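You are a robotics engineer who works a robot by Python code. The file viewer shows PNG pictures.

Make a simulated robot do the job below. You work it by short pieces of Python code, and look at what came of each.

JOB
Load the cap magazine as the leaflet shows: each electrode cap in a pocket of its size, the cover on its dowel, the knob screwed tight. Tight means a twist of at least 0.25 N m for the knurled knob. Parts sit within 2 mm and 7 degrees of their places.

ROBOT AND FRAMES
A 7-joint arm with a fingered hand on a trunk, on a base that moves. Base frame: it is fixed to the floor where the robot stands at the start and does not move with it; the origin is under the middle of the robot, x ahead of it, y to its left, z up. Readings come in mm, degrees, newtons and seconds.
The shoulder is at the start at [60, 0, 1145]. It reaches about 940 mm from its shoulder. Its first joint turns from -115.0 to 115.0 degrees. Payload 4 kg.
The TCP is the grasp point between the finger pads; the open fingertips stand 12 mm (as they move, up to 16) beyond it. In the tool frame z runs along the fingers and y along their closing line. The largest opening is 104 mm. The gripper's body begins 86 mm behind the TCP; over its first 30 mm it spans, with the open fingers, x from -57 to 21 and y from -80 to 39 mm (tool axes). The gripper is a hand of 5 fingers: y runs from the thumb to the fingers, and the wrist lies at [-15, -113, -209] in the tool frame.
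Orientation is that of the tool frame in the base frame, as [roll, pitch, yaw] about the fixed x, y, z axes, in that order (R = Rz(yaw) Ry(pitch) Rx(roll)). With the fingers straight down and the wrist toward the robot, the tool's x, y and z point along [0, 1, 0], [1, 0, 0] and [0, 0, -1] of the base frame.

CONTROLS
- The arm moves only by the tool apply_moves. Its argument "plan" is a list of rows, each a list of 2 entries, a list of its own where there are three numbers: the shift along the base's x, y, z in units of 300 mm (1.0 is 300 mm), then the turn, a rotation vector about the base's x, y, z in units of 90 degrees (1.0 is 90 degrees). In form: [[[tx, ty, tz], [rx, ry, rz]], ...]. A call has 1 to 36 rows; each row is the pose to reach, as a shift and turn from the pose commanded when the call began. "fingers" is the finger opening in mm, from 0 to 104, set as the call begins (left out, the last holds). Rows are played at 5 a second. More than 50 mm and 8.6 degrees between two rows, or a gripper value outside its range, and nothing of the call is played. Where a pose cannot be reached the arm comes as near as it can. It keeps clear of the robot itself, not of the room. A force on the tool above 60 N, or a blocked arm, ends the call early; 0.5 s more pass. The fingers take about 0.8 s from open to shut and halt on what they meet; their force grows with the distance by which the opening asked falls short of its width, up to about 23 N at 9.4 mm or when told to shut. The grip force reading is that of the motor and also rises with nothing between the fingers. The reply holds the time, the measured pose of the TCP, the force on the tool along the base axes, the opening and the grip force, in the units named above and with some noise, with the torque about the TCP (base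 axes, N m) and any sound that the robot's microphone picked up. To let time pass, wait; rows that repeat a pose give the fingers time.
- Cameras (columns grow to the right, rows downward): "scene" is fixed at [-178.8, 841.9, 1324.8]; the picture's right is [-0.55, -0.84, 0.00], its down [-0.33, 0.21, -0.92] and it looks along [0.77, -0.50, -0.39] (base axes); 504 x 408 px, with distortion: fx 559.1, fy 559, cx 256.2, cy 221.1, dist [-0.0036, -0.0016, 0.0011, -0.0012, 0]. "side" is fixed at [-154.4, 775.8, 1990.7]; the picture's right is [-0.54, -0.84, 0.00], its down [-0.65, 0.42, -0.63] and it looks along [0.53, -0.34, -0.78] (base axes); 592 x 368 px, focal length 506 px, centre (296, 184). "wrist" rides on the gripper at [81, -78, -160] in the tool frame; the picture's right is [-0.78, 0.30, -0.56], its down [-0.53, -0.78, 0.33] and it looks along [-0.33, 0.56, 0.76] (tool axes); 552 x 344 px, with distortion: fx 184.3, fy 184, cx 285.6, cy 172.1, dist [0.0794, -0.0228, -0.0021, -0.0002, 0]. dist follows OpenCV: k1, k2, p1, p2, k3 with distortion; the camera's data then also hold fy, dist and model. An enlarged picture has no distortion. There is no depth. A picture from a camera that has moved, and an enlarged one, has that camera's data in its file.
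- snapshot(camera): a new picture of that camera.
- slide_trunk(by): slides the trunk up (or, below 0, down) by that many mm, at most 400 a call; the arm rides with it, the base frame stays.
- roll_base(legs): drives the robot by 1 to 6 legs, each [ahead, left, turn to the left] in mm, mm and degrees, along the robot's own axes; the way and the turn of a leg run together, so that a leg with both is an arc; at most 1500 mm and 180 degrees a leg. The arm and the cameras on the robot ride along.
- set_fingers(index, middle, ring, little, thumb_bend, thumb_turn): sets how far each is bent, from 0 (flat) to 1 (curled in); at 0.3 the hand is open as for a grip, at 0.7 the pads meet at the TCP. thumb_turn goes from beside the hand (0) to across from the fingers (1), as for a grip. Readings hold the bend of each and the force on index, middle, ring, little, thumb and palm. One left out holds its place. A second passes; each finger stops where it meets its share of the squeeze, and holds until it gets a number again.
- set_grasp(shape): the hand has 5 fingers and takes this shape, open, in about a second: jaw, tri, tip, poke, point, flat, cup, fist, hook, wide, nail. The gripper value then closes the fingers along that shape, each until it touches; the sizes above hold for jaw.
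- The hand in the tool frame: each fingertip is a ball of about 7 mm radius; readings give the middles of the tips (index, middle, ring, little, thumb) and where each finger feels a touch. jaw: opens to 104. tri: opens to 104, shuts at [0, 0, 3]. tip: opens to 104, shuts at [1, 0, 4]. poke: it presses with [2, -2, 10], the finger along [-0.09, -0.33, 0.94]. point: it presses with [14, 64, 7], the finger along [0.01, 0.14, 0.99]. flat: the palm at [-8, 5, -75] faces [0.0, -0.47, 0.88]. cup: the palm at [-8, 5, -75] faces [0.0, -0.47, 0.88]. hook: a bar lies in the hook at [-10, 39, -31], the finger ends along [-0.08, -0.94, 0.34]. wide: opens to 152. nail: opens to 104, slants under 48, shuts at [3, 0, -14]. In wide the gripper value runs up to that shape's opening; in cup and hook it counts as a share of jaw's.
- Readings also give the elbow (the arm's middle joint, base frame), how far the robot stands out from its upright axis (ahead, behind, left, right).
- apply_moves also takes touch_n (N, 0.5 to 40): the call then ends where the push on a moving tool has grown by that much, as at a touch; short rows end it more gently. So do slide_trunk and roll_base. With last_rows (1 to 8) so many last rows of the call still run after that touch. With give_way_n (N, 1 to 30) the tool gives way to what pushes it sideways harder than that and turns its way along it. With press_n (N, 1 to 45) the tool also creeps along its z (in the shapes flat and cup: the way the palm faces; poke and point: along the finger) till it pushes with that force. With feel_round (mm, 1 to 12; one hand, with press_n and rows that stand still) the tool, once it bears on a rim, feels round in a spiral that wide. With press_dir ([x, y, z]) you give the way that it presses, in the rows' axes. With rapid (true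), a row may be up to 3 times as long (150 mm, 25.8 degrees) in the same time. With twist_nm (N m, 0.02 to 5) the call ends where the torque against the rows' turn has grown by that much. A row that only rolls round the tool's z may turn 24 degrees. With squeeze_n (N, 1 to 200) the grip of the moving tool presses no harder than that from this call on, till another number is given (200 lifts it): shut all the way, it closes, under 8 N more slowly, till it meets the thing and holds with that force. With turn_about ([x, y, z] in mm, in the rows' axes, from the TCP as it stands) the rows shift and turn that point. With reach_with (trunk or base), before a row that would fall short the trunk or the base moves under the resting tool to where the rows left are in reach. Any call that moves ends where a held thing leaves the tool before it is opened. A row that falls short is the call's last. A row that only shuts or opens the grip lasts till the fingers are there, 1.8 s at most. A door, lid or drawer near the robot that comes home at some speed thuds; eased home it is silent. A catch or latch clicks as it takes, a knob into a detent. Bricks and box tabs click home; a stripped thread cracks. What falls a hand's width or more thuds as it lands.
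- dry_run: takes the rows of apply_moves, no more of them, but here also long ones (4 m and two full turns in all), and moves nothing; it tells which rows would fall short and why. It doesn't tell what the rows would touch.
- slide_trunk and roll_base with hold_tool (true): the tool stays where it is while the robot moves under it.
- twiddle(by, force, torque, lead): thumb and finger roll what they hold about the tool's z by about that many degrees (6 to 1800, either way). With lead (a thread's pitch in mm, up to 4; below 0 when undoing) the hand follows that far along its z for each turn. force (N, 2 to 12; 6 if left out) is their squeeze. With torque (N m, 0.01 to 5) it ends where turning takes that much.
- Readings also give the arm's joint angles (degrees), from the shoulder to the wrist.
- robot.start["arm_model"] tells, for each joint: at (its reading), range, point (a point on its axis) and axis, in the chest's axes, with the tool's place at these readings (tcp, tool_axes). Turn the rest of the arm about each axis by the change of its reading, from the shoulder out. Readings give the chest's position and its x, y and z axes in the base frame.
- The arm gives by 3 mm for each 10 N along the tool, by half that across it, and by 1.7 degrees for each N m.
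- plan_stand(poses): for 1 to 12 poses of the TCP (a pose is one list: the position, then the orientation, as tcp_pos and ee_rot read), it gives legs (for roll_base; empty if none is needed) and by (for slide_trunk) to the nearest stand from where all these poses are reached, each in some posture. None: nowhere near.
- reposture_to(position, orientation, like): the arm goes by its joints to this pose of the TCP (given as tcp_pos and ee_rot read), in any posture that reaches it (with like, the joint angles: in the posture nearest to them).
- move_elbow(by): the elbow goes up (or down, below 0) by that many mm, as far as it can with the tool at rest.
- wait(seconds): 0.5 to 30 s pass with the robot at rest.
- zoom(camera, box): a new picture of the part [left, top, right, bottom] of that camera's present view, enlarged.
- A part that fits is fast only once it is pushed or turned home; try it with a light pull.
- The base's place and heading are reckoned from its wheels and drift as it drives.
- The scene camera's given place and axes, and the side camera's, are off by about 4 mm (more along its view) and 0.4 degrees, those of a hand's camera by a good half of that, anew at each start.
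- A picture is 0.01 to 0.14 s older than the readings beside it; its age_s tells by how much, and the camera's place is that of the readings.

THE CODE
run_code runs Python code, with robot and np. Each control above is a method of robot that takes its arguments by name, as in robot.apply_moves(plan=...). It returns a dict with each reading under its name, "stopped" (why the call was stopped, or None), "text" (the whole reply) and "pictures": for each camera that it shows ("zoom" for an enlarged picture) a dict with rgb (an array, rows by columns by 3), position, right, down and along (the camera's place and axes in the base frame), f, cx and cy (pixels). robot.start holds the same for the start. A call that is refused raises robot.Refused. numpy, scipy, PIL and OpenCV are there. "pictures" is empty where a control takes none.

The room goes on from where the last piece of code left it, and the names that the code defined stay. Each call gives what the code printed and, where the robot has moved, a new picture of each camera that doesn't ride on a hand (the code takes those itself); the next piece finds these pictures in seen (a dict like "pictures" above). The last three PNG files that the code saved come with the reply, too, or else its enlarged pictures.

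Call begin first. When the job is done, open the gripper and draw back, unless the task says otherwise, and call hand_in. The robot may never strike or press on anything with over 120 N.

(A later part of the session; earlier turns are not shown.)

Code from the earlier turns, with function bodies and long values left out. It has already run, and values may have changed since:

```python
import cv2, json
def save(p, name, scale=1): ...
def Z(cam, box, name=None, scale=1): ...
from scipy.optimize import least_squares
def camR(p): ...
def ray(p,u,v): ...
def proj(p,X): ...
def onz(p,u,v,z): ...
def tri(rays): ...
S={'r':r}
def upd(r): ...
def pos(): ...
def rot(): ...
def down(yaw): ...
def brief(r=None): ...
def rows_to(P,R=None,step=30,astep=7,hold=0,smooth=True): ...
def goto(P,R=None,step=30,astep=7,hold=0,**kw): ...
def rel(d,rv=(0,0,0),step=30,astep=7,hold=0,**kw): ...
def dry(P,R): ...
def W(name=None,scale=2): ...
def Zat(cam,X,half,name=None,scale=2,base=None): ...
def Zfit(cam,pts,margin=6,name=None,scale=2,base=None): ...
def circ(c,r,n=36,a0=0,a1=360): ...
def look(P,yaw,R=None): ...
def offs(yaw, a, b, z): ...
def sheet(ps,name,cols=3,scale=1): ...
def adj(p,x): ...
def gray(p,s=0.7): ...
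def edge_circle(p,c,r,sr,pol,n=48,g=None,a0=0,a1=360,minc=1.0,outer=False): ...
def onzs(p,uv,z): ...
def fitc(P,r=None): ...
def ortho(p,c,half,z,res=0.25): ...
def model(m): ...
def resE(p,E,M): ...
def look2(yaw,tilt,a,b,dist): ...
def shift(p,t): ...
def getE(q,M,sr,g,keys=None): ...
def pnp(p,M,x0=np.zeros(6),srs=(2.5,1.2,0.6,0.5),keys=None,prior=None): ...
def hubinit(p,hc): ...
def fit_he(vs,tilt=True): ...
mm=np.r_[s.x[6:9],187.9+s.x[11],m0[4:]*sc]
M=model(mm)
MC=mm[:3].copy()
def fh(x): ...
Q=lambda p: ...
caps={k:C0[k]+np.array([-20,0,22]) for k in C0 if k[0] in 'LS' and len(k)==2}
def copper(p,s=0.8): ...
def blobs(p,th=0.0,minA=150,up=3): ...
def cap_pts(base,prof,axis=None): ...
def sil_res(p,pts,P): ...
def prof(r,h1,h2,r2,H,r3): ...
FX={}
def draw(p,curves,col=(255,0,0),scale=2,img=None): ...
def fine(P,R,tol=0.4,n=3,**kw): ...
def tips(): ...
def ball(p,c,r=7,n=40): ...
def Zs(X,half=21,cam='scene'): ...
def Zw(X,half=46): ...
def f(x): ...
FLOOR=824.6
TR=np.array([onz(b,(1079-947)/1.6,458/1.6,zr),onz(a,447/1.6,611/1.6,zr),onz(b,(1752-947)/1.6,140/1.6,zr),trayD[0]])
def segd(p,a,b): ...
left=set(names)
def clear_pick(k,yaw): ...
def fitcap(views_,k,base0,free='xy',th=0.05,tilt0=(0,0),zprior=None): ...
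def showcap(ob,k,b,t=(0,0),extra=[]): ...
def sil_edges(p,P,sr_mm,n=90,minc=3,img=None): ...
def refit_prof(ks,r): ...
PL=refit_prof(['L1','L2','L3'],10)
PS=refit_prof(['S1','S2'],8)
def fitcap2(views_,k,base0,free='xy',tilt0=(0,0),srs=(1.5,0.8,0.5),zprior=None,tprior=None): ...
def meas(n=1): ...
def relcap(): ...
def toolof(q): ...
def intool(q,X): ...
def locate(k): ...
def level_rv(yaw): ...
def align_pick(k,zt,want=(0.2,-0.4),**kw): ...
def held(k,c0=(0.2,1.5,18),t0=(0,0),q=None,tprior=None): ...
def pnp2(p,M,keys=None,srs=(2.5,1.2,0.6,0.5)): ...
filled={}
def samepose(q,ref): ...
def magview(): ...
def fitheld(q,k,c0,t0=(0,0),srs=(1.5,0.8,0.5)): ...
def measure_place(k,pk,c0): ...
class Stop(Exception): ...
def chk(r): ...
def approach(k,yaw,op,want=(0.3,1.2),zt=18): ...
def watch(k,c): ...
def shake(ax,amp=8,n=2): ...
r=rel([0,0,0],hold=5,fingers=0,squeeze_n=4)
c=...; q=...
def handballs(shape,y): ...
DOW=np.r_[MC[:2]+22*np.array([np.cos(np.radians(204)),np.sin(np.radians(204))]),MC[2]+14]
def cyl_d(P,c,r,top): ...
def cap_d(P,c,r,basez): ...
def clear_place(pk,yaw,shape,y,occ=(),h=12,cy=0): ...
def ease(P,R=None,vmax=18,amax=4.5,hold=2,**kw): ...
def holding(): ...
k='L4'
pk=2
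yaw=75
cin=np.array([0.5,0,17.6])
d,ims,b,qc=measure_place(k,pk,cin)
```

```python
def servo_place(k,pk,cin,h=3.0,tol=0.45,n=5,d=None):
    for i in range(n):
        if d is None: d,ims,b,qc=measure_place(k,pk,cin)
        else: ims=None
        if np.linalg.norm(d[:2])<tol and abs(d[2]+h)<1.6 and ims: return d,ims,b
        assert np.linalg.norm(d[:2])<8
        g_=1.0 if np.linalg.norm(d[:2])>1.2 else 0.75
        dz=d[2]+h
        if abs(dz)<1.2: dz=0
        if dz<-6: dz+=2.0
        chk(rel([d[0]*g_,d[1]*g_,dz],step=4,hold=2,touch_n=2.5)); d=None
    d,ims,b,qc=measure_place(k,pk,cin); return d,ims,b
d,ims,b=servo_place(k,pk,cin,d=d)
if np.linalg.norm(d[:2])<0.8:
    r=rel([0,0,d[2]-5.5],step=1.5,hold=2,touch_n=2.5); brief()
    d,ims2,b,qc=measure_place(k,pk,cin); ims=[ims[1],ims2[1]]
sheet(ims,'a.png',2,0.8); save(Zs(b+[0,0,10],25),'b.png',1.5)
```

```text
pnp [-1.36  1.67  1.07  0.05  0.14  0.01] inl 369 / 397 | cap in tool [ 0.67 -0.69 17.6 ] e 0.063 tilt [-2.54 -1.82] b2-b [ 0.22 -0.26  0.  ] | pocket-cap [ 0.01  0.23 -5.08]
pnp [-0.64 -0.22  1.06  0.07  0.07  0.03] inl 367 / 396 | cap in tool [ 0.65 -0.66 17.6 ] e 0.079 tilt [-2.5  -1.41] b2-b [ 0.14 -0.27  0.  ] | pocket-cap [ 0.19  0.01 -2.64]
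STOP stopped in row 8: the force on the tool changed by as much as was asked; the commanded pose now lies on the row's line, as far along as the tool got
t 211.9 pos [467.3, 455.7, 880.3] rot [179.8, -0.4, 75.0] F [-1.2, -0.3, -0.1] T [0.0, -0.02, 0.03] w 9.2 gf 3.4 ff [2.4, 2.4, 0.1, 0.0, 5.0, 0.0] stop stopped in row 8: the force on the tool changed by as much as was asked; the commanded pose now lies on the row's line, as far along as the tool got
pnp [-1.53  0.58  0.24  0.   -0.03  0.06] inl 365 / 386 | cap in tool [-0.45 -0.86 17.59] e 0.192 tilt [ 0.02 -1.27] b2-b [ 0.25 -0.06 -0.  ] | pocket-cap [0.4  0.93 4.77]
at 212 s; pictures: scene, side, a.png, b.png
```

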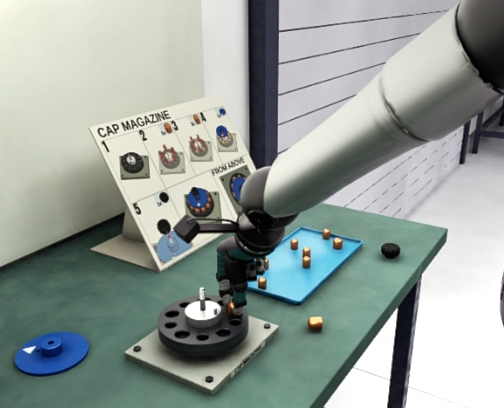

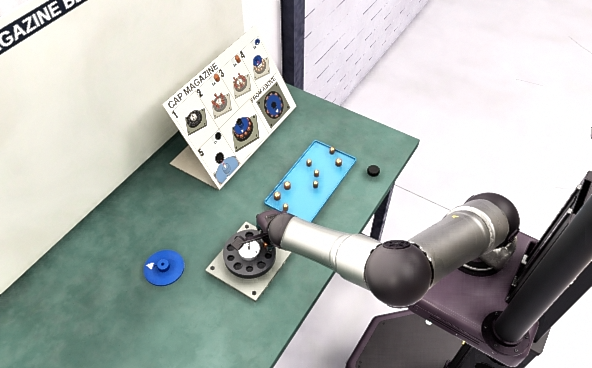

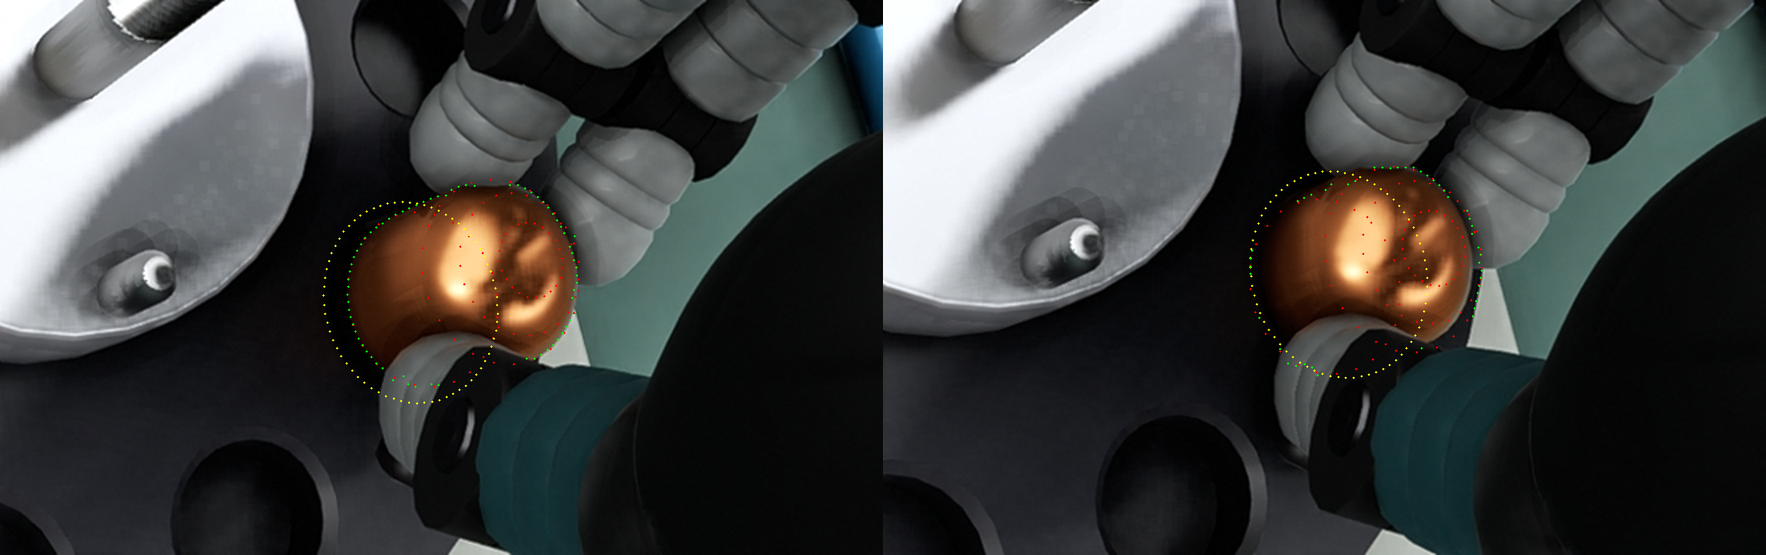

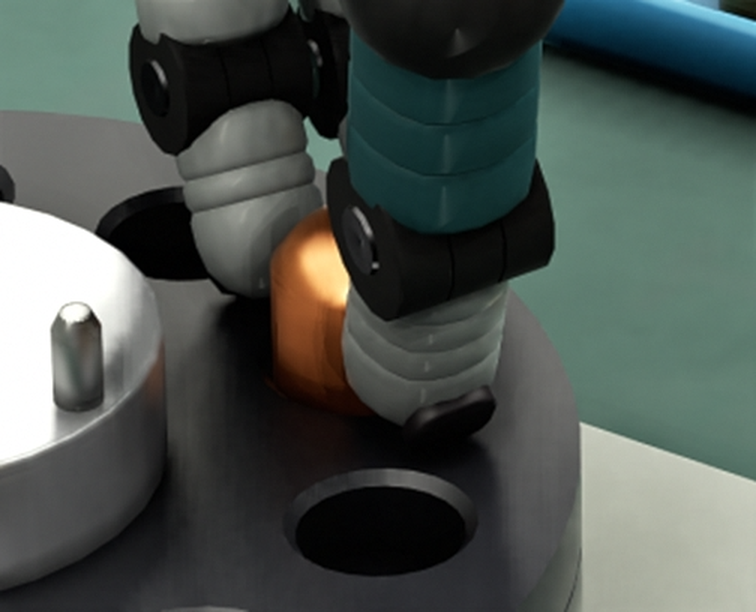

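```python
def seated(pk,cams=('scene','side'),show=True):
    kk='L' if pk%2==0 else 'S'; out=[]
    qm,E,x,fun,bb=magview()
    qc=samepose(Zat('wrist',M[pk][0]+[0,0,5],46,base=bb),qm); qs=Zs(M[pk][0]+[0,0,5],21)
    pr=PL if kk=='L' else PS
    res=[]
    for q in (qc,qs):
        best=None
        for z0 in (-10,-8,-6,-4):
            z=z0
            for sr in (1.2,0.6):
                P=cap_pts(M[pk][0]+[0,0,z],[(-z+0.5,pr[0][1])]+pr[1:]); e=sil_edges(q,P,sr,minc=3)
                top=proj(q,M[pk][0]+[0,0,z+22])[0]; bot=proj(q,M[pk][0])[0]; u=(top-bot)/np.linalg.norm(top-bot); mid=proj(q,M[pk][0]+[0,0,z+16])[0]
                e=e[(e-mid)@u>0]
                if len(e)<5: break
                s_=least_squares(lambda x:sil_res(q,e,cap_pts(M[pk][0]+[0,0,x[0]],pr)),[z],loss='cauchy',f_scale=0.2); z=s_.x[0]
            else:
                sc_=(abs(s_.fun)<0.35).sum()
                if best is None or sc_>best[0]: best=(sc_,z)
        res.append(best)
        z=best[1] if best else -9
        out.append(draw(q,[cap_pts(M[pk][0]+[0,0,z],pr[1:])[::2],circ(*M[pk])]))
    print('pocket',pk,'base depth (n,z) wrist, scene',res)
    return out
r=rel([0,0,0],hold=3,fingers=22); brief()
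chk(rel([0,0,25],step=6,hold=2)); filled[pk]=k; left.discard(k)
sheet(seated(pk),'a.png',2,0.8)
```

```text
t 213.5 pos [467.4, 455.7, 880.4] rot [179.8, -0.4, 75.0] F [-0.2, 0.1, -0.8] T [-0.01, -0.01, 0.0] w 21.8 gf 0.1 ff [0.0, 0.0, 0.0, 0.1, 0.0, 0.0] stop None
pocket 2 base depth (n,z) wrist, scene [(np.int64(35), np.float64(-7.612940925334523)), (np.int64(32), np.float64(-9.23347805404787))]
at 216 s; pictures: scene, side, a.png
```

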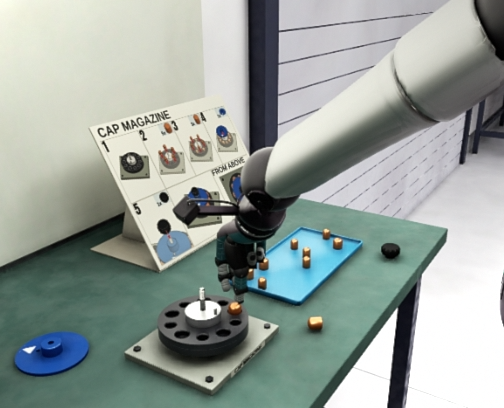

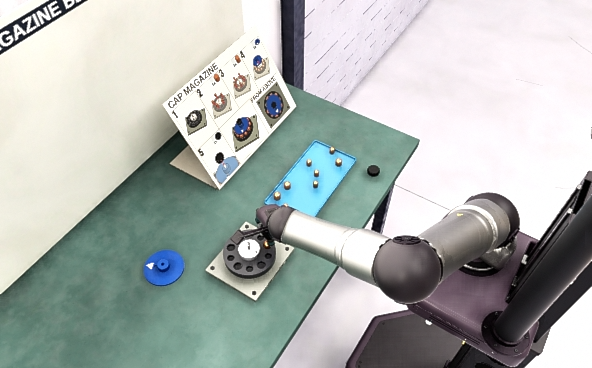

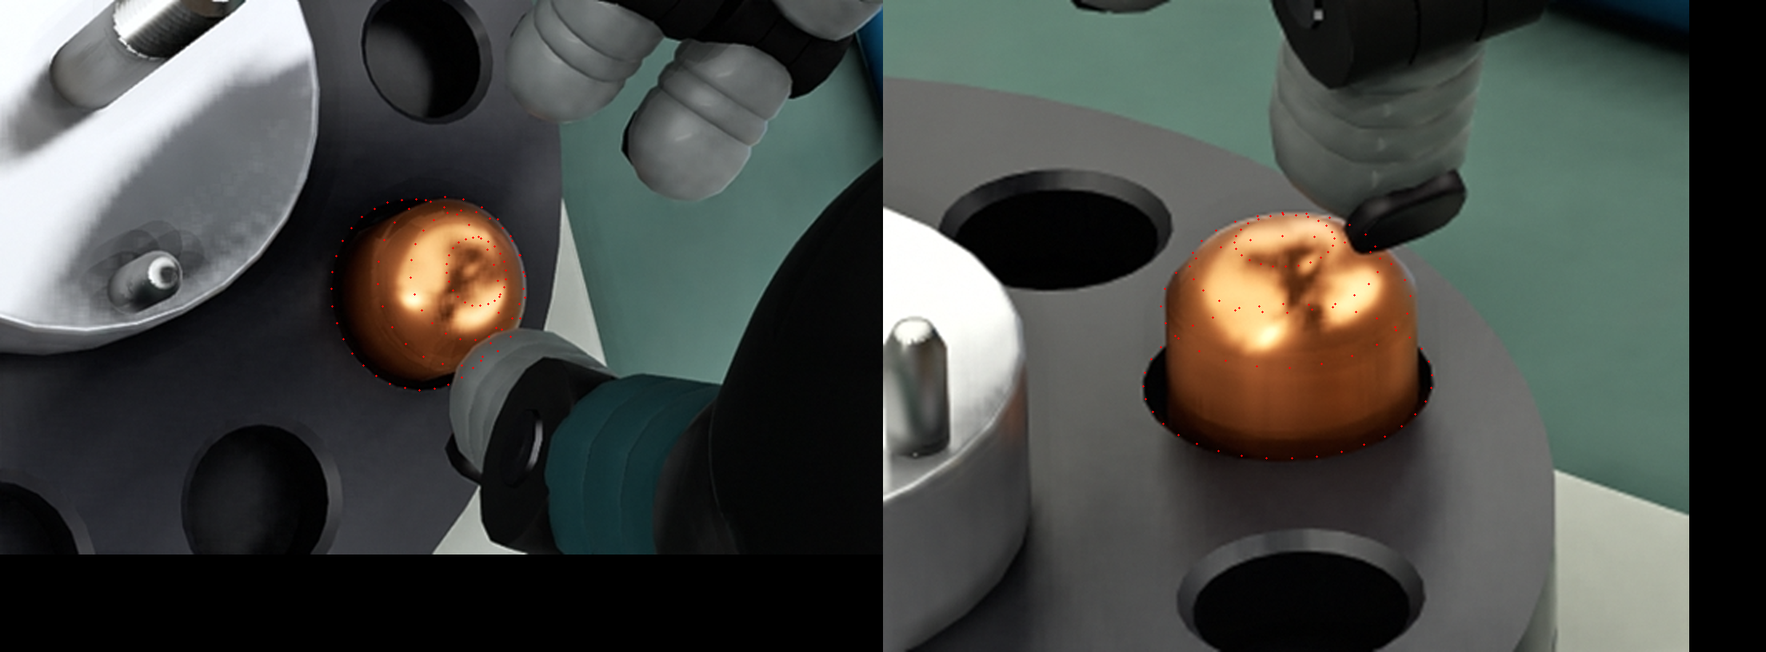

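```python
def clear_pick2(k,yaw,op,shape='tri',cy=0.8,zt=17.5):
    B=handballs(shape,op/2+7.2); B[:,1]-=cy; P=np.c_[caps[k]+[0,0,zt]+down(yaw).apply(B[:,:3]),B[:,3]]
    dc=min([cap_d(P,caps[o],10 if o[0]=='L' else 8,FLOOR).min() for o in left if o!=k]+[99])
    low=P[P[:,2]-P[:,3]<837]
    dr=min(min(segd(p[:2],TR[i,:2],TR[(i+1)%4,:2]) for i in range(4))-p[3]-2 for p in low)
    return round(float(dc),1),round(float(dr),1)
for k in ('L1','L2','L5'): print(k,[(y,)+clear_pick2(k,y,26) for y in range(20,211,15)])
def pick(k,yaw,op,want=(0.3,0.8),sq=4,zt=17.8):
    if pos()[2]<900: chk(rel([0,0,905-pos()[2]],step=12))
    ease(caps[k]+[0,0,75],down(yaw),vmax=35,amax=7,hold=0,fingers=op)
    ob,b=approach(k,yaw,op,want=want,zt=zt)
    z0=intool(ob[0][0],b)[2]
    r=chk(rel([0,0,0],hold=5,fingers=0,squeeze_n=sq)); print('grip',r['finger forces'],r['grip_width'],r['fingertips'])
    chk(rel([0,0,3],hold=1)); c,q=watch(k,[want[0],0,z0]); holding()
    assert abs(c[0])<2.5 and abs(c[1])<4
    chk(rel([0,0,37],step=8,hold=1)); holding(); left.discard(k)
    return c
def carry(pk,yaw,cin,high=True):
    zc=950 if high else 905
    P=M[pk][0]-down(yaw).apply([cin[0],cin[1],0])
    mid=np.r_[pos()[:2]+(P[:2]-pos()[:2])*(1-130/np.linalg.norm(P[:2]-pos()[:2])),zc]
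    ease(mid,down(yaw),hold=0); holding()
    ease(np.r_[P[:2],zc],down(yaw),hold=0); holding()
    ease(P+[0,0,cin[2]+16],down(yaw)); upd(robot.wait(seconds=0.5)); holding(); print(S['r']['joint angles'])
def insert(k,pk,cin,op,depth=5.5,h=3.0):
    d,ims,b=servo_place(k,pk,cin,h=h)
    if np.linalg.norm(d[:2])>0.8: sheet(ims,'a.png',2,0.8); raise Stop('not aligned')
    r=rel([0,0,d[2]-depth],step=1.5,hold=2,touch_n=3); brief()
    d,ims2,b,qc=measure_place(k,pk,cin); ims=[ims[1],ims2[1]]
    if d[2]<3.2:
        sheet(ims+[cv2.resize(Zs(b+[0,0,10],25)['rgb'],None,fx=1.7,fy=1.7)],'a.png',2,0.8); raise Stop('not in')
    r=rel([0,0,0],hold=3,fingers=op); brief()
    chk(rel([0,0,25],step=6,hold=2,touch_n=4)); filled[pk]=k
    sheet(ims+seated(pk),'a.png',2,0.7)
k='L5'; cin=pick(k,135,27)
carry(4,135,cin,high=False); insert(k,4,cin,22)
```

```text
L1 [(20, 9.3, 1.4), (35, 6.1, -3.8), (50, 7.0, -8.4), (65, 10.0, -7.4), (80, 6.3, -5.8), (95, 6.1, -8.1), (110, 9.3, -8.4), (125, 14.9, -8.9), (140, 21.4, -6.2), (155, 17.0, -6.4), (170, 10.9, -8.5), (185, 6.4, -6.5), (200, 4.4, -1.4)]
L2 [(20, 4.4, 5.5), (35, 6.5, 0.0), (50, 11.2, -4.6), (65, 17.4, -8.0), (80, 23.9, -8.8), (95, 30.0, -8.7), (110, 26.6, -9.1), (125, 21.0, -8.5), (140, 15.2, -8.6), (155, 10.1, -9.0), (170, 6.9, -6.7), (185, 6.2, -2.7), (200, 9.3, 2.4)]
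L5 [(20, 19.0, 7.9), (35, 14.1, 7.3), (50, 11.2, 7.3), (65, 11.4, 9.3), (80, 13.0, 8.1), (95, 10.9, 4.4), (110, 12.0, 2.8), (125, 15.8, 3.3), (140, 21.2, 5.8), (155, 25.3, 10.3), (170, 26.8, 10.9), (185, 30.2, 7.2), (200, 27.1, 5.5)]
cap in tool [-0.81  2.2  47.92] err 0.044 move [  1.83   0.15 -16.91]
cap in tool [ 0.49  0.73 31.53] err 0.055 move [ -0.14   0.03 -13.74]
cap in tool [ 1.91  0.62 17.38] err 0.06 move [-1.27  1.01  0.41]
cap in tool [ 0.08  1.7  17.55] err 0.084 move [0.79 0.48 0.25]
cap in tool [-0.26  0.61 18.14] err 0.067 move [ 0.27 -0.53 -0.34]
grip [2.9, 1.5, 0.1, 0.0, 4.2, 0.0] 12.1 [[9.3, 11.8, 3.9], [-8.8, 14.1, 4.7], [-24.9, -5.8, -61.5], [-36.5, -7.1, -67.7], [-0.1, -14.9, 3.2]]
228.9 xy [-0.85  0.54 18.14] 5dof [-1.03  0.73 18.14] [-1.17 -1.44] 0.059 w 12.1 2.8 [9.3, 11.8, 3.9] [-0.1, -14.9, 3.2] [[5.9, 8.9, 4.2], [-5.1, 9.8, 4.5], None, None, [0.3, -10.2, 2.9]]
[-12.7, 41.4, 2.4, 105.9, -38.1, -4.8, 31.2]
pnp [-0.94 -0.11  0.82  0.11  0.08 -0.03] inl 397 / 419 | cap in tool [-0.86  0.73 18.14] e 0.072 tilt [-0.12 -1.11] b2-b [ 0.11 -0.01  0.  ] | pocket-cap [  0.5    0.31 -14.93]
pnp [-1.22  0.14  0.95  0.04 -0.01 -0.04] inl 383 / 407 | cap in tool [-0.67  0.65 18.14] e 0.072 tilt [-0.63 -0.45] b2-b [ 0.05 -0.06  0.  ] | pocket-cap [-0.24 -0.67 -4.7 ]
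pnp [ 0.01  1.28  1.06  0.02  0.11 -0.06] inl 381 / 408 | cap in tool [-0.68  0.66 18.14] e 0.072 tilt [-0.57 -0.59] b2-b [ 0.06 -0.05  0.  ] | pocket-cap [ 0.42 -0.23 -3.65]
pnp [ 0.08  1.31  1.07  0.02  0.1  -0.05] inl 380 / 409 | cap in tool [-0.92  0.71 18.14] e 0.07 tilt [-0.37 -0.82] b2-b [ 0.09 -0.03  0.  ] | pocket-cap [ 0.17 -0.09 -3.65]
t 244.7 pos [521.6, 480.1, 879.7] rot [-179.8, 0.1, 135.2] F [0.4, 0.9, 2.4] T [0.05, -0.02, -0.03] w 12.9 gf 4.8 ff [5.2, 2.0, 0.0, 0.0, 4.5, 0.1] stop None
pnp [-0.22  0.16  0.56 -0.02 -0.06  0.03] inl 362 / 389 | cap in tool [-1.55  1.55 18.14] e 0.226 tilt [ 0.21 -6.66] b2-b [ 0.74 -0.03 -0.  ] | pocket-cap [-1.48 -0.41  5.61]
t 246.3 pos [521.2, 479.6, 879.7] rot [-179.8, 0.1, 135.2] F [0.6, -0.4, 3.1] T [0.01, -0.02, 0.01] w 20.4 gf 0.0 ff [2.2, 0.1, 0.0, 0.0, 0.0, 0.1] stop None
pocket 4 base depth (n,z) wrist, scene [(np.int64(16), np.float64(-10.677213644919156)), (np.int64(19), np.float64(-8.938121029106364))]
at 248 s; pictures: scene, side, a.png
```

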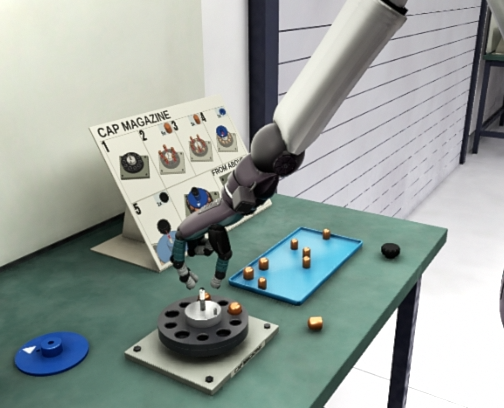

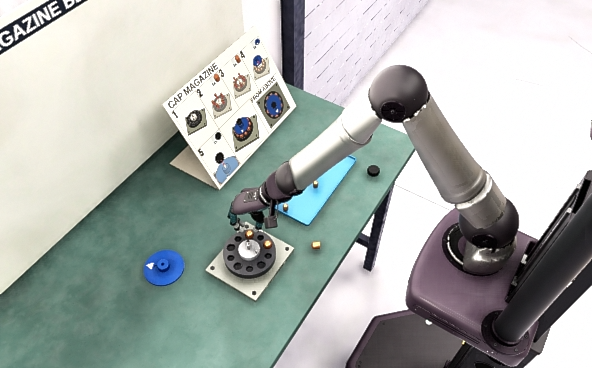

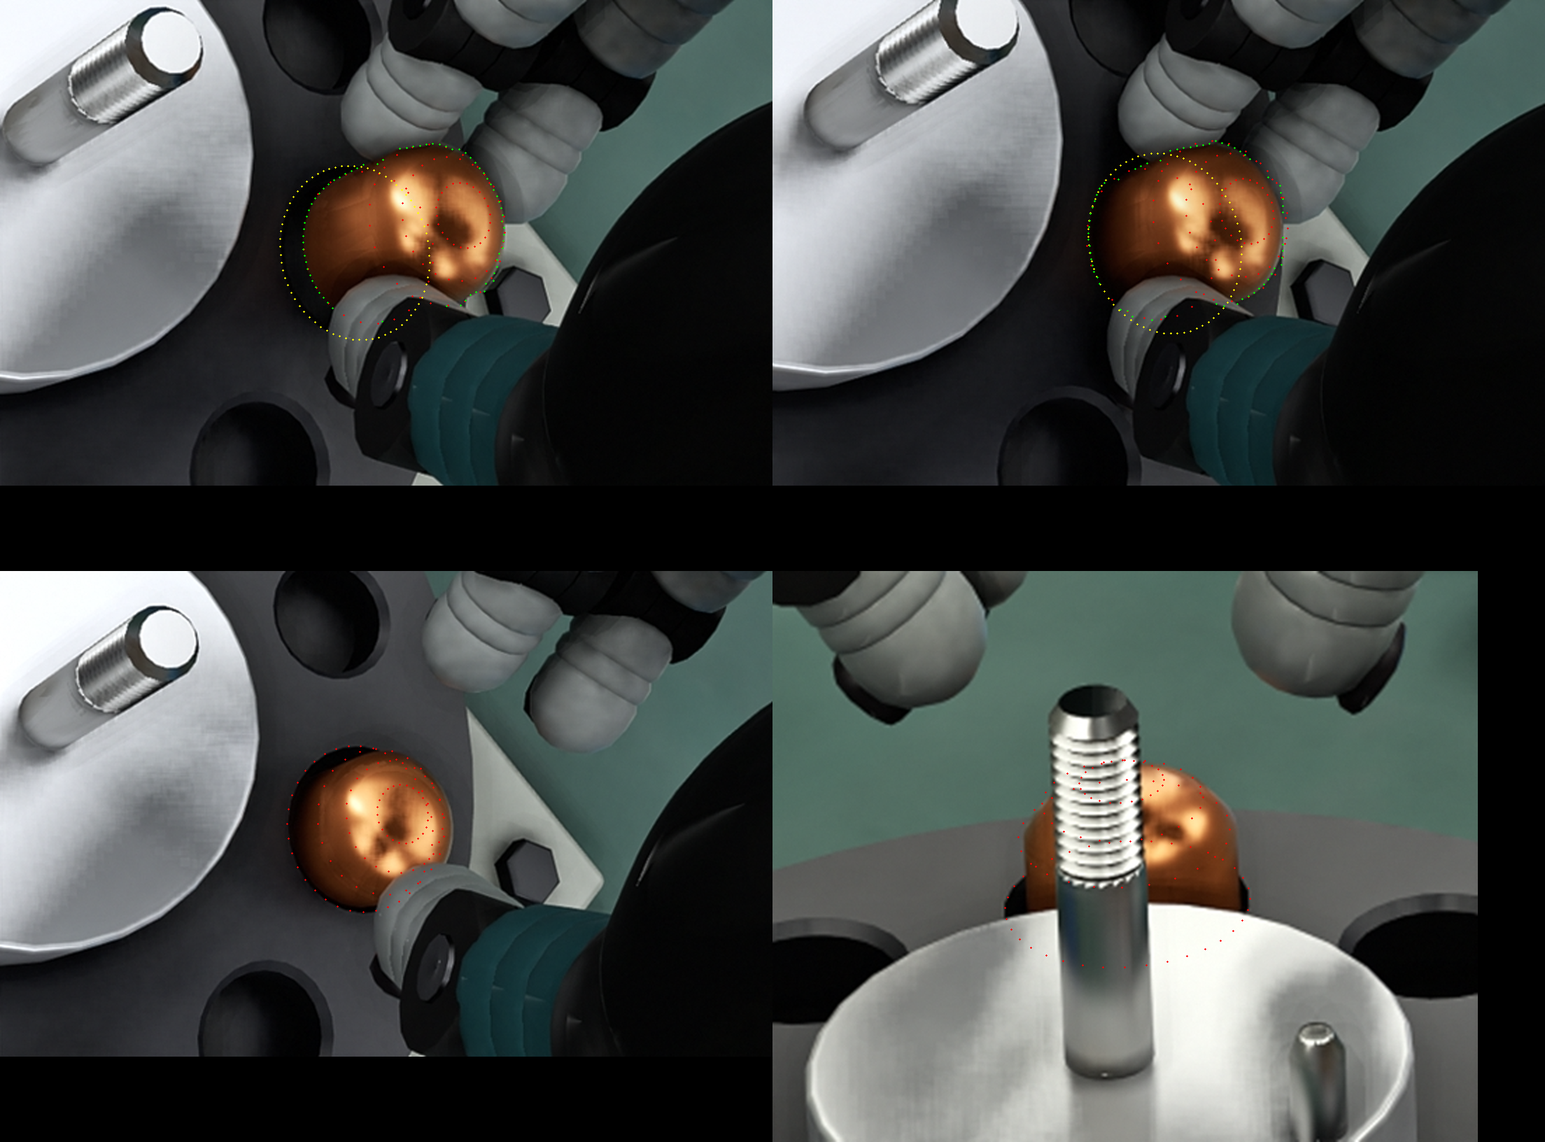

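```python
for k in ('L1','L2'): print(k,[(y,)+clear_pick2(k,y,24) for y in list(range(5,36,5))+list(range(195,226,5))])
chk(rel([0,0,50],step=15))
for k,y in (('L2',205),('L1',210),('L1',20),('L2',20)):
    print(k,y,dry(caps[k]+[0,0,18],down(y)).split('\n')[0])
```

```text
L1 [(5, 7.2, 1.3), (10, 7.9, 3.2), (15, 9.0, 2.7), (20, 10.1, 1.7), (25, 8.8, -0.2), (30, 7.7, -1.9), (35, 7.1, -3.6), (195, 5.7, -3.1), (200, 5.4, -1.4), (205, 5.8, 0.4), (210, 6.4, 2.3), (215, 7.3, 4.1), (220, 8.5, 2.6), (225, 10.0, 0.7)]
L2 [(5, 7.1, 5.1), (10, 6.3, 7.0), (15, 5.7, 7.4), (20, 5.4, 5.5), (25, 5.8, 3.6), (30, 6.4, 1.9), (35, 7.3, 0.2), (195, 9.0, 0.7), (200, 10.1, 2.4), (205, 8.8, 4.2), (210, 7.7, 6.1), (215, 7.1, 8.0), (220, 7.0, 6.4), (225, 7.3, 4.6)]
L2 205 every row is in reach
L1 210 every row is in reach
L1 20 every row is in reach
L2 20 every row is in reach
at 249 s; pictures: scene, side
```

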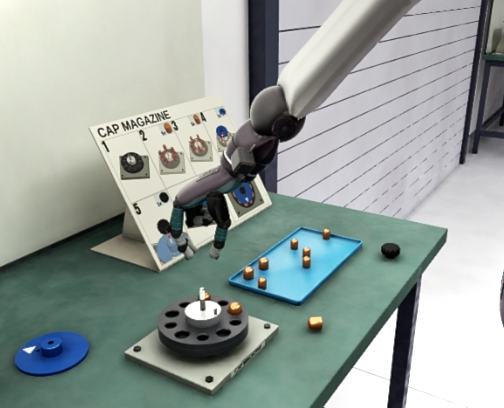

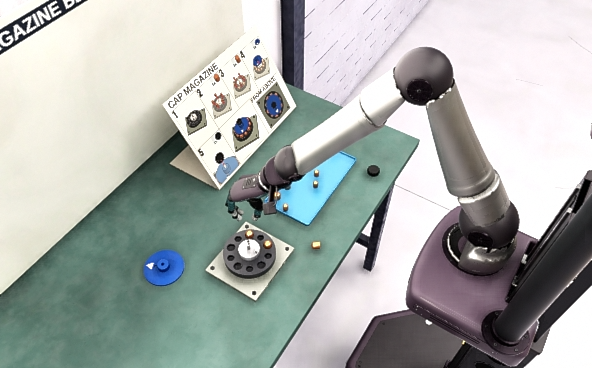

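```python
def carry(pk,yaw,cin,high=True):
    zc=950 if high else 905
    P=M[pk][0]-down(yaw).apply([cin[0],cin[1],0])
    L=np.linalg.norm(P[:2]-pos()[:2])
    mid=np.r_[pos()[:2]+(P[:2]-pos()[:2])*max(0,1-170/L),zc]
    ease(mid,down(yaw),hold=0); holding()
    ease(np.r_[P[:2],zc],down(yaw),hold=2); holding()
    chk(goto(P+[0,0,cin[2]+16],down(yaw),step=5,hold=2,touch_n=4)); upd(robot.wait(seconds=0.5)); holding(); print(S['r']['joint angles'])
k='L2'; cin=pick(k,208,25)
carry(0,206,cin,high=True)
d,ims,b,qc=measure_place(k,0,cin); sheet(ims,'a.png',2,0.8); sheet([Zs(MC+[0,0,40],60),Zs(MC+[0,0,40],45,'side')],'b.png',2,1.5)
```

```text
cap in tool [-36.85  -7.5   47.1 ] err 0.149 move [ 36.74  10.1  -16.02]
cap in tool [36.97  9.86 32.71] err 0.054 move [-36.6   -9.23 -14.99]
cap in tool [ 4.75 -9.53 12.3 ] err 0.166 move [  0.91 -11.21   5.49]
cap in tool [-5.53 -3.17 29.76] err 0.147 move [  7.03  -0.75 -11.95]
cap in tool [-17.33  16.5   13.68] err 0.151 move [ 8.19 22.14  4.09]
STOP stopped in row 5: the held thing left the tool; the commanded pose is now the measured one
Traceback (most recent call last):
  File "code43", line 10, in <module>
    k='L2'; cin=pick(k,208,25)
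                ~~~~^^^^^^^^^^
  File "code41", line 14, in pick
    r=chk(rel([0,0,0],hold=5,fingers=0,squeeze_n=sq)); print('grip',r['finger forces'],r['grip_width'],r['fingertips'])
  File "code33", line 4, in chk
    if r['stopped']: raise Stop(r['stopped'])
                     ^^^^^^^^^^^^^^^^^^^^^^^^
Stop: stopped in row 5: the held thing left the tool; the commanded pose is now the measured one
at 266 s; pictures: scene, side, 594_zoom.png, 597_zoom.png, 600_zoom.png
```

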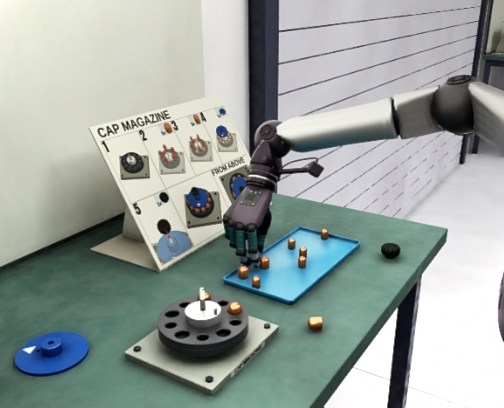

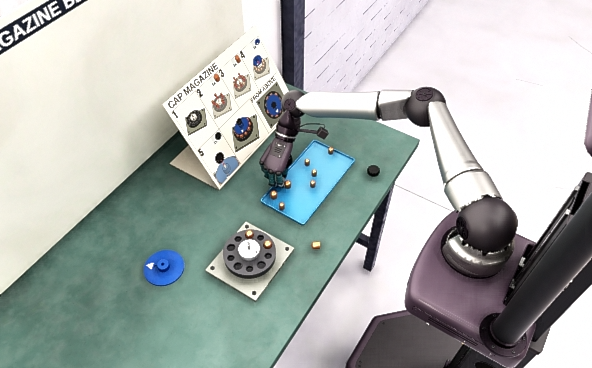

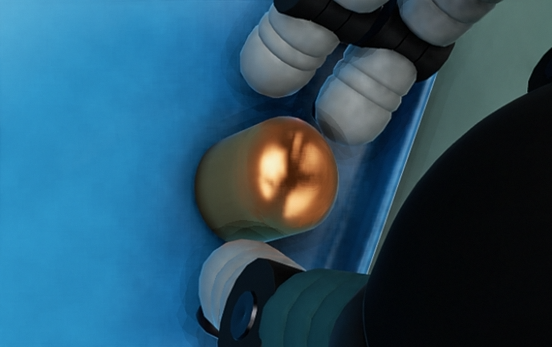

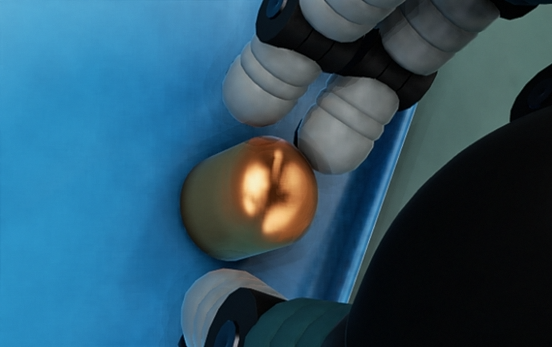

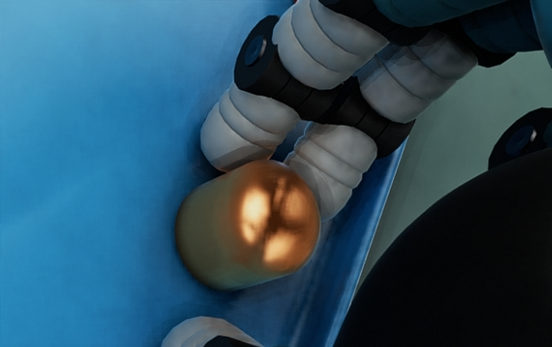

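```python
print(S['r']['text'])
sheet([Zs(pos(),45),Zs(pos(),35,'side'),Zw(pos(),60),W()],'a.png',2,1.5)
```

```text
time_s: 265.6
tcp_pos: [645.0, 305.6, 838.2]
ee_rot: [-179.9, 0.1, -152.0]
contact_force: [-0.7, 0.6, 0.2]
mean force: [-0.92, -0.13, 0.7]
torque: [-0.01, 0.01, 0.01]
grip_width: 1.6
gripper_force: 3.2
shape: tri
bend: [0.7, 0.71, 0.98, 1.0, 0.68, 1.0]
finger forces: [0.0, 1.0, 0.0, 0.1, 0.0, 0.0]
fingertips: [[7.5, 5.9, 3.3], [-8.9, 4.2, 3.2], [-24.2, -6.5, -60.2], [-35.9, -6.4, -66.5], [-0.7, -5.6, 2.4]]
touch: [-, [-13.3, 4.4, 6.8], -, -, -]
joint angles: [45.1, 89.0, 73.2, 61.5, -42.6, 72.3, -90.4]
elbow: [443.5, 0.7, 1135.5]
joints allow a turn about the tool's z of: [280.0, -90.0]
trunk travel left (down, up): [-710.0, 280.0]
robot x, y, heading: [60.4, 105.1, 23.5]
stands out: [679.0, 276.0, 276.0, 323.0]
chest position: [64.8, 106.4, 1129.2]
chest axes: [[0.9178, 0.397, -0.0019], [-0.397, 0.9178, 0.0003], [0.0018, 0.0005, 1.0]]
stopped in row 5: the held thing left the tool; the commanded pose is now the measured one
at 266 s; pictures: a.png
```

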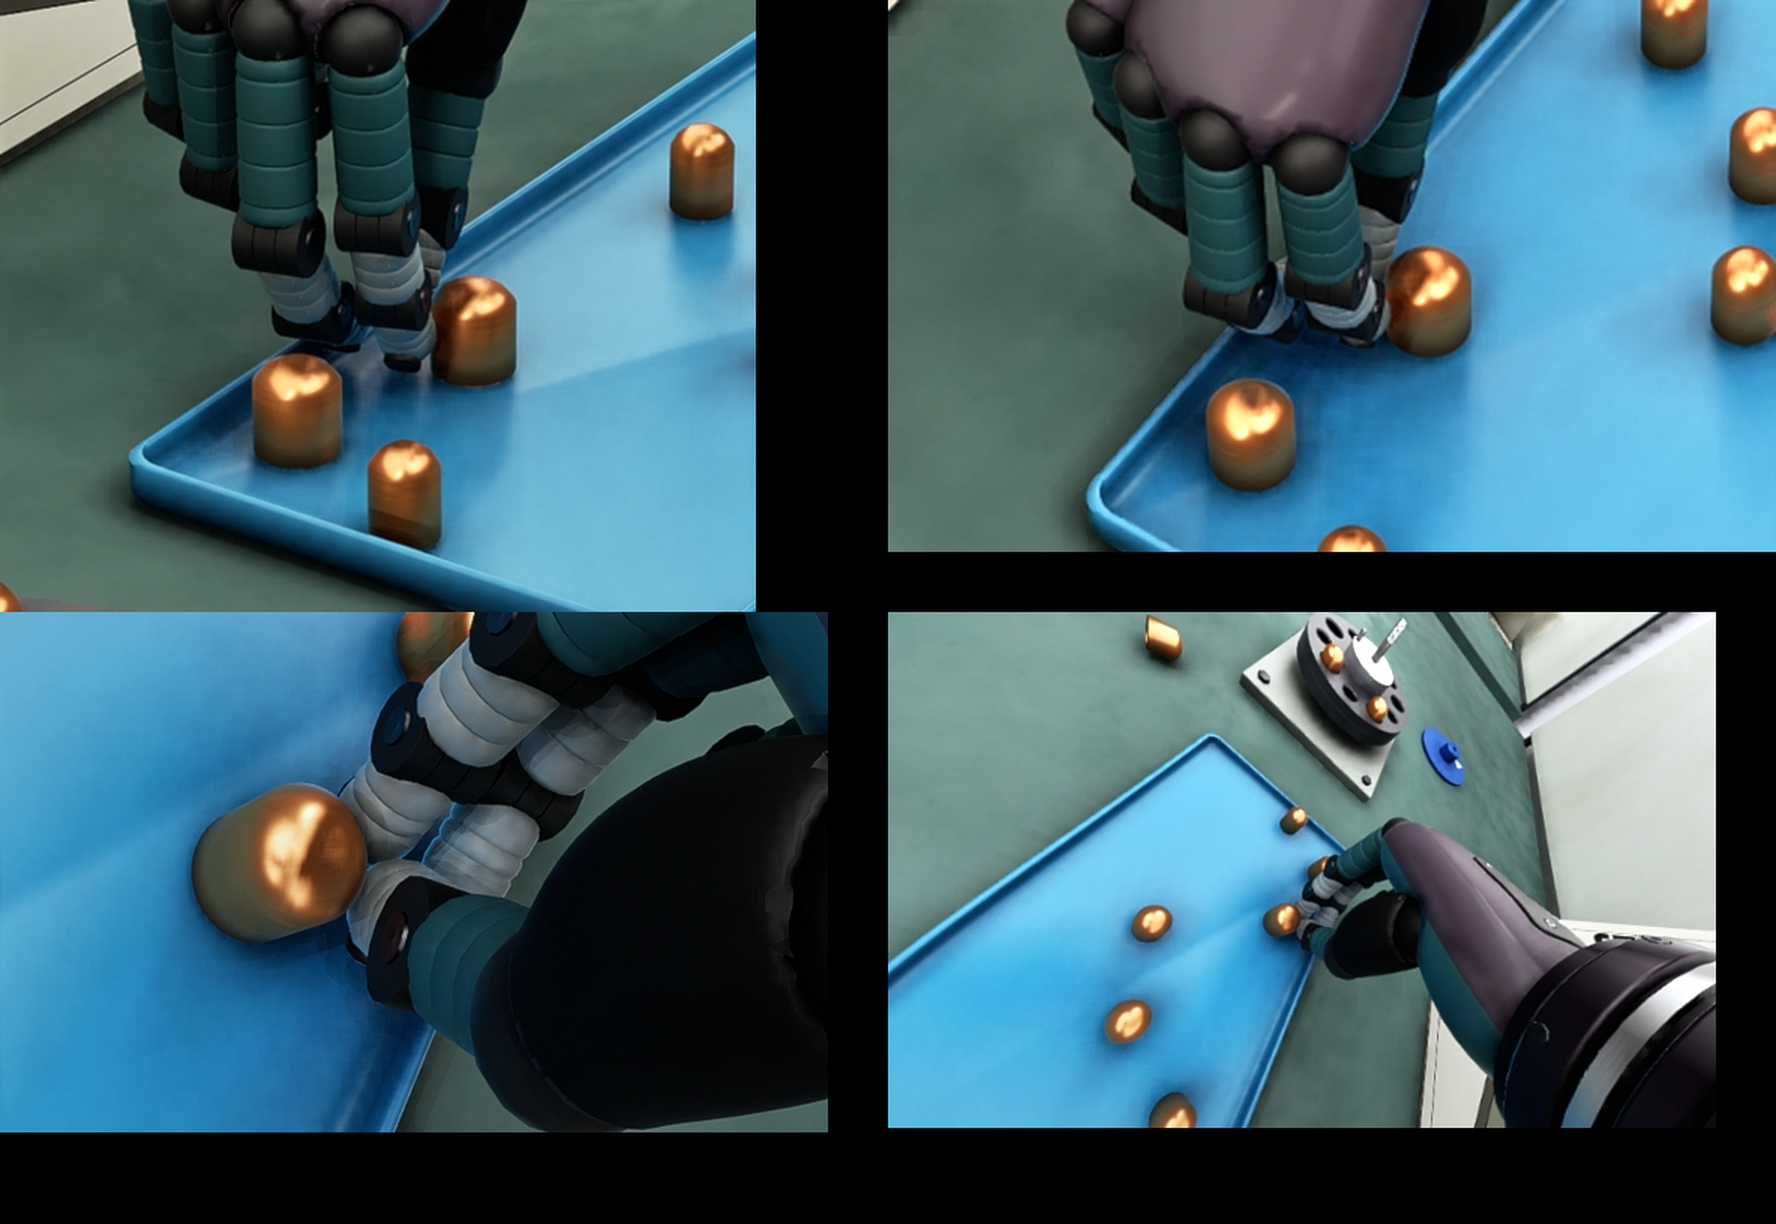

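```python
chk(rel([0,0,60],step=6,hold=1,touch_n=4)); brief()
chk(rel([0,0,60],step=15,hold=1,fingers=25))
def fixed_locate(k,prior):
    qs=[Zs(prior+[0,0,11],21,c_) for c_ in ('scene','side')]
    b,t,e,ob=fitcap(qs,k,prior,th=0.1)
    b,t,e,ob=fitcap2(qs,k,b,srs=(1.5,0.8,0.5))
    return b,e,ob
a=adj(Z('scene',[215,215,370,315]),FX['scene']); b_=adj(Z('side',[255,130,375,230]),FX['side'])
sheet([draw(q,[np.linspace(TR[i],TR[(i+1)%4],100) for i in range(4)]+[circ(caps[k],9) for k in left]) for q in (a,b_)],'a.png',2,0.85)
for q in (a,b_):
    print([onzs(q,bl['c'],FLOOR+11)[0][:2].round(1).tolist() for bl in blobs(q,0.1,60)])
```

```text
t 268.5 pos [644.7, 304.0, 898.9] rot [-179.9, 0.1, -152.0] F [0.0, -0.2, -0.2] T [0.0, -0.02, 0.0] w 0.0 gf 3.9 ff [0.0, 0.1, 0.1, 0.1, 0.0, 0.0] stop None
[[410.1, 341.5], [516.8, 426.0], [572.3, 346.5], [617.0, 345.7], [627.1, 290.5], [603.7, 215.7], [667.0, 195.1], [666.4, 106.7]]
[[572.8, 346.4], [619.1, 344.4], [589.8, 227.3], [628.9, 289.1], [621.9, 200.2], [668.2, 194.1], [786.7, 367.4], [666.9, 106.0], [832.5, 312.2], [877.2, 289.0], [879.8, 310.3]]
at 270 s; pictures: scene, side
```

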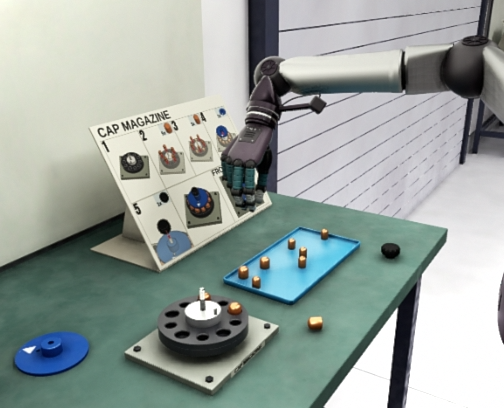

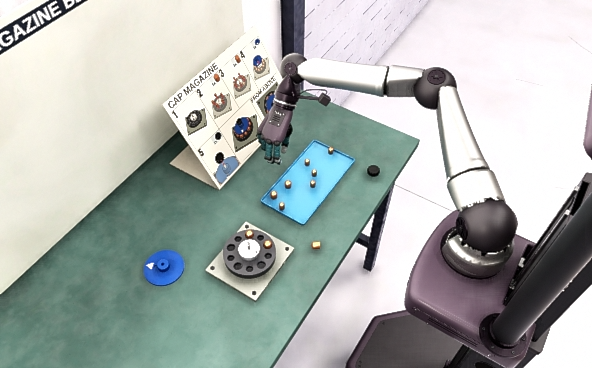

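```python
pri={'S1':(572.8,346.4),'L1':(619.1,344.4),'S2':(589.8,227.3),'L2':(628.9,289.1),'S3':(621.9,200.2),'S4':(668.2,194.1),'S5':(666.9,106.0)}
old={k:caps[k].copy() for k in caps}
for k,v in pri.items():
    q=Zs(np.r_[v,FLOOR+11],21,'side'); b,t,e,ob=fitcap2([q],k,np.r_[v,FLOOR],srs=(2.5,1.2,0.6)); caps[k]=b; print(k,b,round(e,3),b-old[k])
ks=['S1','L1','S2','S3','S4','S5']
A_=np.array([old[k][:2] for k in ks]); B_=np.array([caps[k][:2] for k in ks])
def T2(x,P): 
    c,s_=np.cos(x[2]),np.sin(x[2]); return (P-A_.mean(0))@np.array([[c,s_],[-s_,c]])+A_.mean(0)+x[:2]
x=least_squares(lambda x:(T2(x,A_)-B_).ravel(),[0,0,0]).x; print(x[:2],np.degrees(x[2]))
TR0=TR.copy(); TR[:,:2]=T2(x,TR[:,:2])
sheet([draw(q,[np.linspace(TR[i],TR[(i+1)%4],100) for i in range(4)]+[circ(caps[k],9) for k in left]) for q in (a,b_)],'a.png',2,0.75)
for k in ('L1','L2'): print(k,[(y,)+clear_pick2(k,y,24) for y in list(range(20,226,15))])
```

```text
S1 [573.19 345.66 824.6 ] 0.07 [8.23 7.1  0.  ]
L1 [619.51 343.7  824.6 ] 0.041 [7.39 6.35 0.  ]
S2 [590.05 226.74 824.6 ] 0.071 [4.49 6.61 0.  ]
L2 [629.24 288.45 824.6 ] 0.049 [ 1.01 -3.77  0.  ]
S3 [622.17 199.62 824.6 ] 0.077 [3.66 5.66 0.  ]
S4 [668.41 193.54 824.6 ] 0.073 [3.54 4.18 0.  ]
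S5 [666.85 105.96 824.6 ] 0.07 [0.46 4.73 0.  ]
[4.63 5.77] -1.7078909995199796
L1 [(20, 15.1, 1.3), (35, 14.5, -3.9), (50, 15.0, -8.2), (65, 9.6, -8.1), (80, 6.3, -6.8), (95, 6.3, -7.4), (110, 9.6, -8.5), (125, 14.9, -8.6), (140, 21.2, -6.7), (155, 20.2, -7.5), (170, 15.2, -9.0), (185, 12.6, -5.4), (200, 13.2, -0.5), (215, 13.4, 3.5)]
L2 [(20, 13.2, 13.4), (35, 16.7, 8.2), (50, 22.3, 4.0), (65, 28.7, 0.9), (80, 35.1, -1.3), (95, 35.6, -2.1), (110, 30.2, -0.9), (125, 24.6, -1.9), (140, 19.4, -1.8), (155, 15.7, 0.2), (170, 14.4, 2.8), (185, 15.9, 6.7), (200, 15.1, 11.6), (215, 14.5, 16.3)]
at 270 s; pictures: a.png
```

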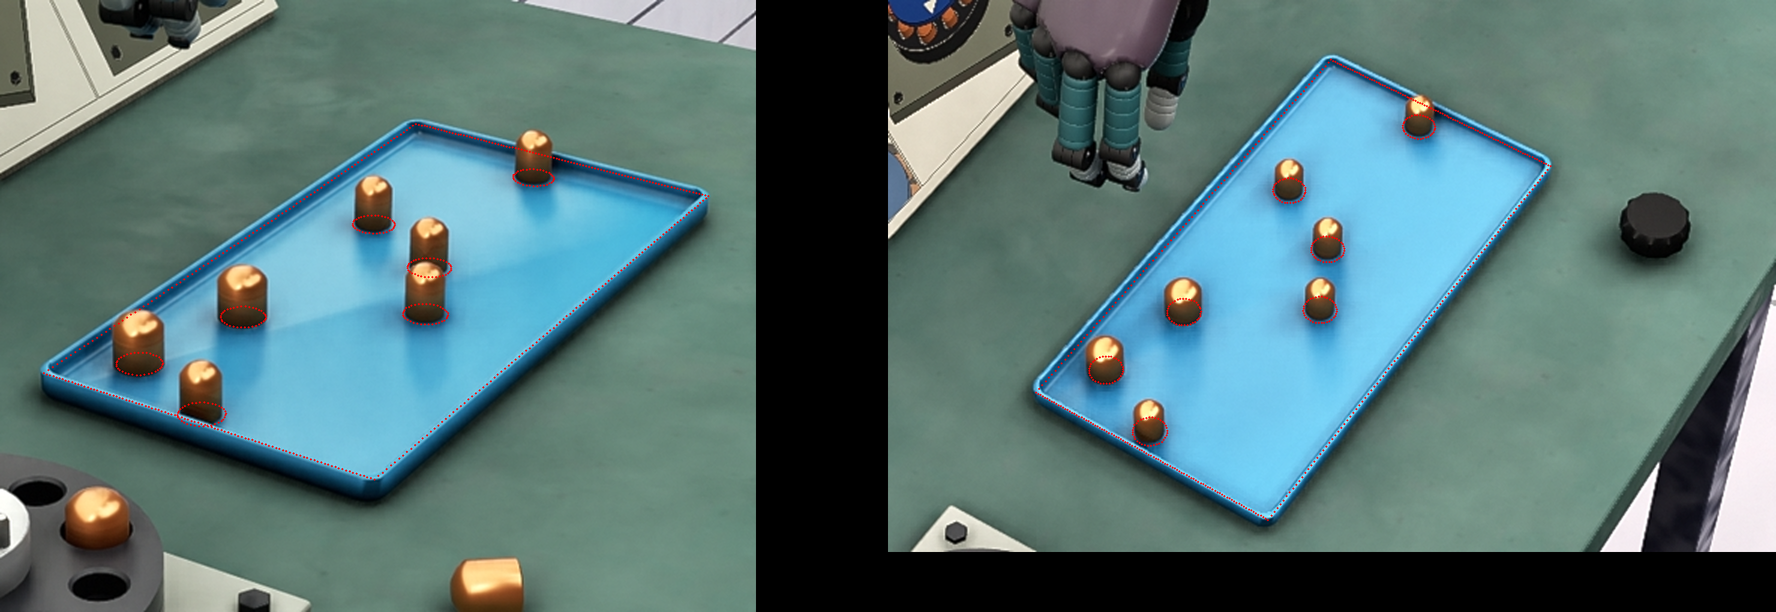

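```python
def locate(k):
    q=Zw(caps[k]+[0,0,15]); best=None; pr=PL if k[0]=='L' else PS
    starts=[caps[k]]
    try:
        b,_,_,_=fitcap([q],k,caps[k],th=0.1)
        if np.linalg.norm(b-caps[k])<7: starts.append(b)
    except Exception as ex: pass
    for b0 in starts:
        try:
            b,t,e,ob=fitcap2([q],k,b0,srs=(3,1.5,0.8)); b,t,e,ob=fitcap2([q],k,b,free='xyz',srs=(1,0.6,0.5))
        except Exception as ex: continue
        n=(abs(sil_res(q,ob[0][1],cap_pts(b,pr)))<0.17).sum()
        if best is None or n>best[0]: best=(n,b,e,ob)
    n,b,e,ob=best
    if n<45 or np.linalg.norm((b-caps[k])[:2])>5 or abs(b[2]-FLOOR)>4.5:
        sheet(showcap(ob,k,b),'a.png',1); raise Stop(f'bad cap fit n={n} b={b} prior={caps[k]}')
    return b,e,ob,q
def approach(k,yaw,op,want=(0.3,1.2),zt=18):
    chk(goto(caps[k]+[0,0,48],down(yaw),step=12,hold=2,fingers=op)); upd(robot.wait(seconds=0.5))
    d,ob,b=align_pick(k,31,want); assert np.linalg.norm(d[:2])<7
    chk(rel([d[0],d[1],0],level_rv(yaw),hold=1)); chk(rel([0,0,d[2]],step=6,hold=2,touch_n=3.5))
    d,ob,b=align_pick(k,zt,want); assert np.linalg.norm(d[:2])<3.5
    chk(rel(d,step=4,hold=2,touch_n=3.5))
    for i in range(4):
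        d,ob,b=align_pick(k,zt,want); assert np.linalg.norm(d)<3.5
        if np.linalg.norm(d[:2])<0.9 and abs(d[2])<0.7 or i==3: break
        chk(rel(d*0.75,hold=2,touch_n=3.5))
    return ob,b
k='L2'; cin=pick(k,200,26)
carry(0,206,cin,high=True)
d,ims,b,qc=measure_place(k,0,cin); sheet(ims,'a.png',2,0.8); sheet([Zs(MC+[0,0,40],60),Zs(MC+[0,0,40],45,'side')],'b.png',2,1.5)
```

```text
cap in tool [-2.86 -1.49 50.1 ] err 0.057 move [  3.74  -1.05 -19.1 ]
cap in tool [ 0.84  1.15 31.24] err 0.064 move [ -0.64   0.17 -13.44]
cap in tool [ 0.56  0.31 15.08] err 0.046 move [-0.07 -0.55  2.72]
cap in tool [-0.25  0.75 18.64] err 0.087 move [ 0.54  0.14 -0.84]
cap in tool [-0.26  0.83 18.68] err 0.078 move [ 0.51  0.22 -0.88]
cap in tool [ 0.67  1.1  17.86] err 0.091 move [-0.45  0.15 -0.06]
grip [2.0, 1.3, 0.1, 0.0, 2.9, 0.0] 14.4 [[8.7, 14.0, 3.5], [-7.8, 13.2, 3.7], [-25.0, -5.5, -60.6], [-36.4, -6.8, -67.2], [0.4, -15.3, 2.7]]
281.7 xy [ 0.76  0.82 17.87] 5dof [ 0.5   1.   17.86] [-1.86 -2.18] 0.062 w 14.3 1.9 [8.7, 14.0, 3.5] [0.4, -15.3, 2.7] [[6.2, 8.6, 3.9], [-5.1, 8.3, 3.9], None, None, [-0.1, -9.8, 3.6]]
[32.4, 73.2, 70.7, 97.3, -44.6, 41.3, -51.3]
pnp [-1.43 -0.45  0.1  -0.05  0.04  0.06] inl 215 / 257 | cap in tool [ 0.86  0.5  17.86] e 0.115 tilt [1.38 1.3 ] b2-b [-0.15  0.18  0.  ] | pocket-cap [  0.31   1.64 -13.17]
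at 293 s; pictures: scene, side, a.png, b.png
```

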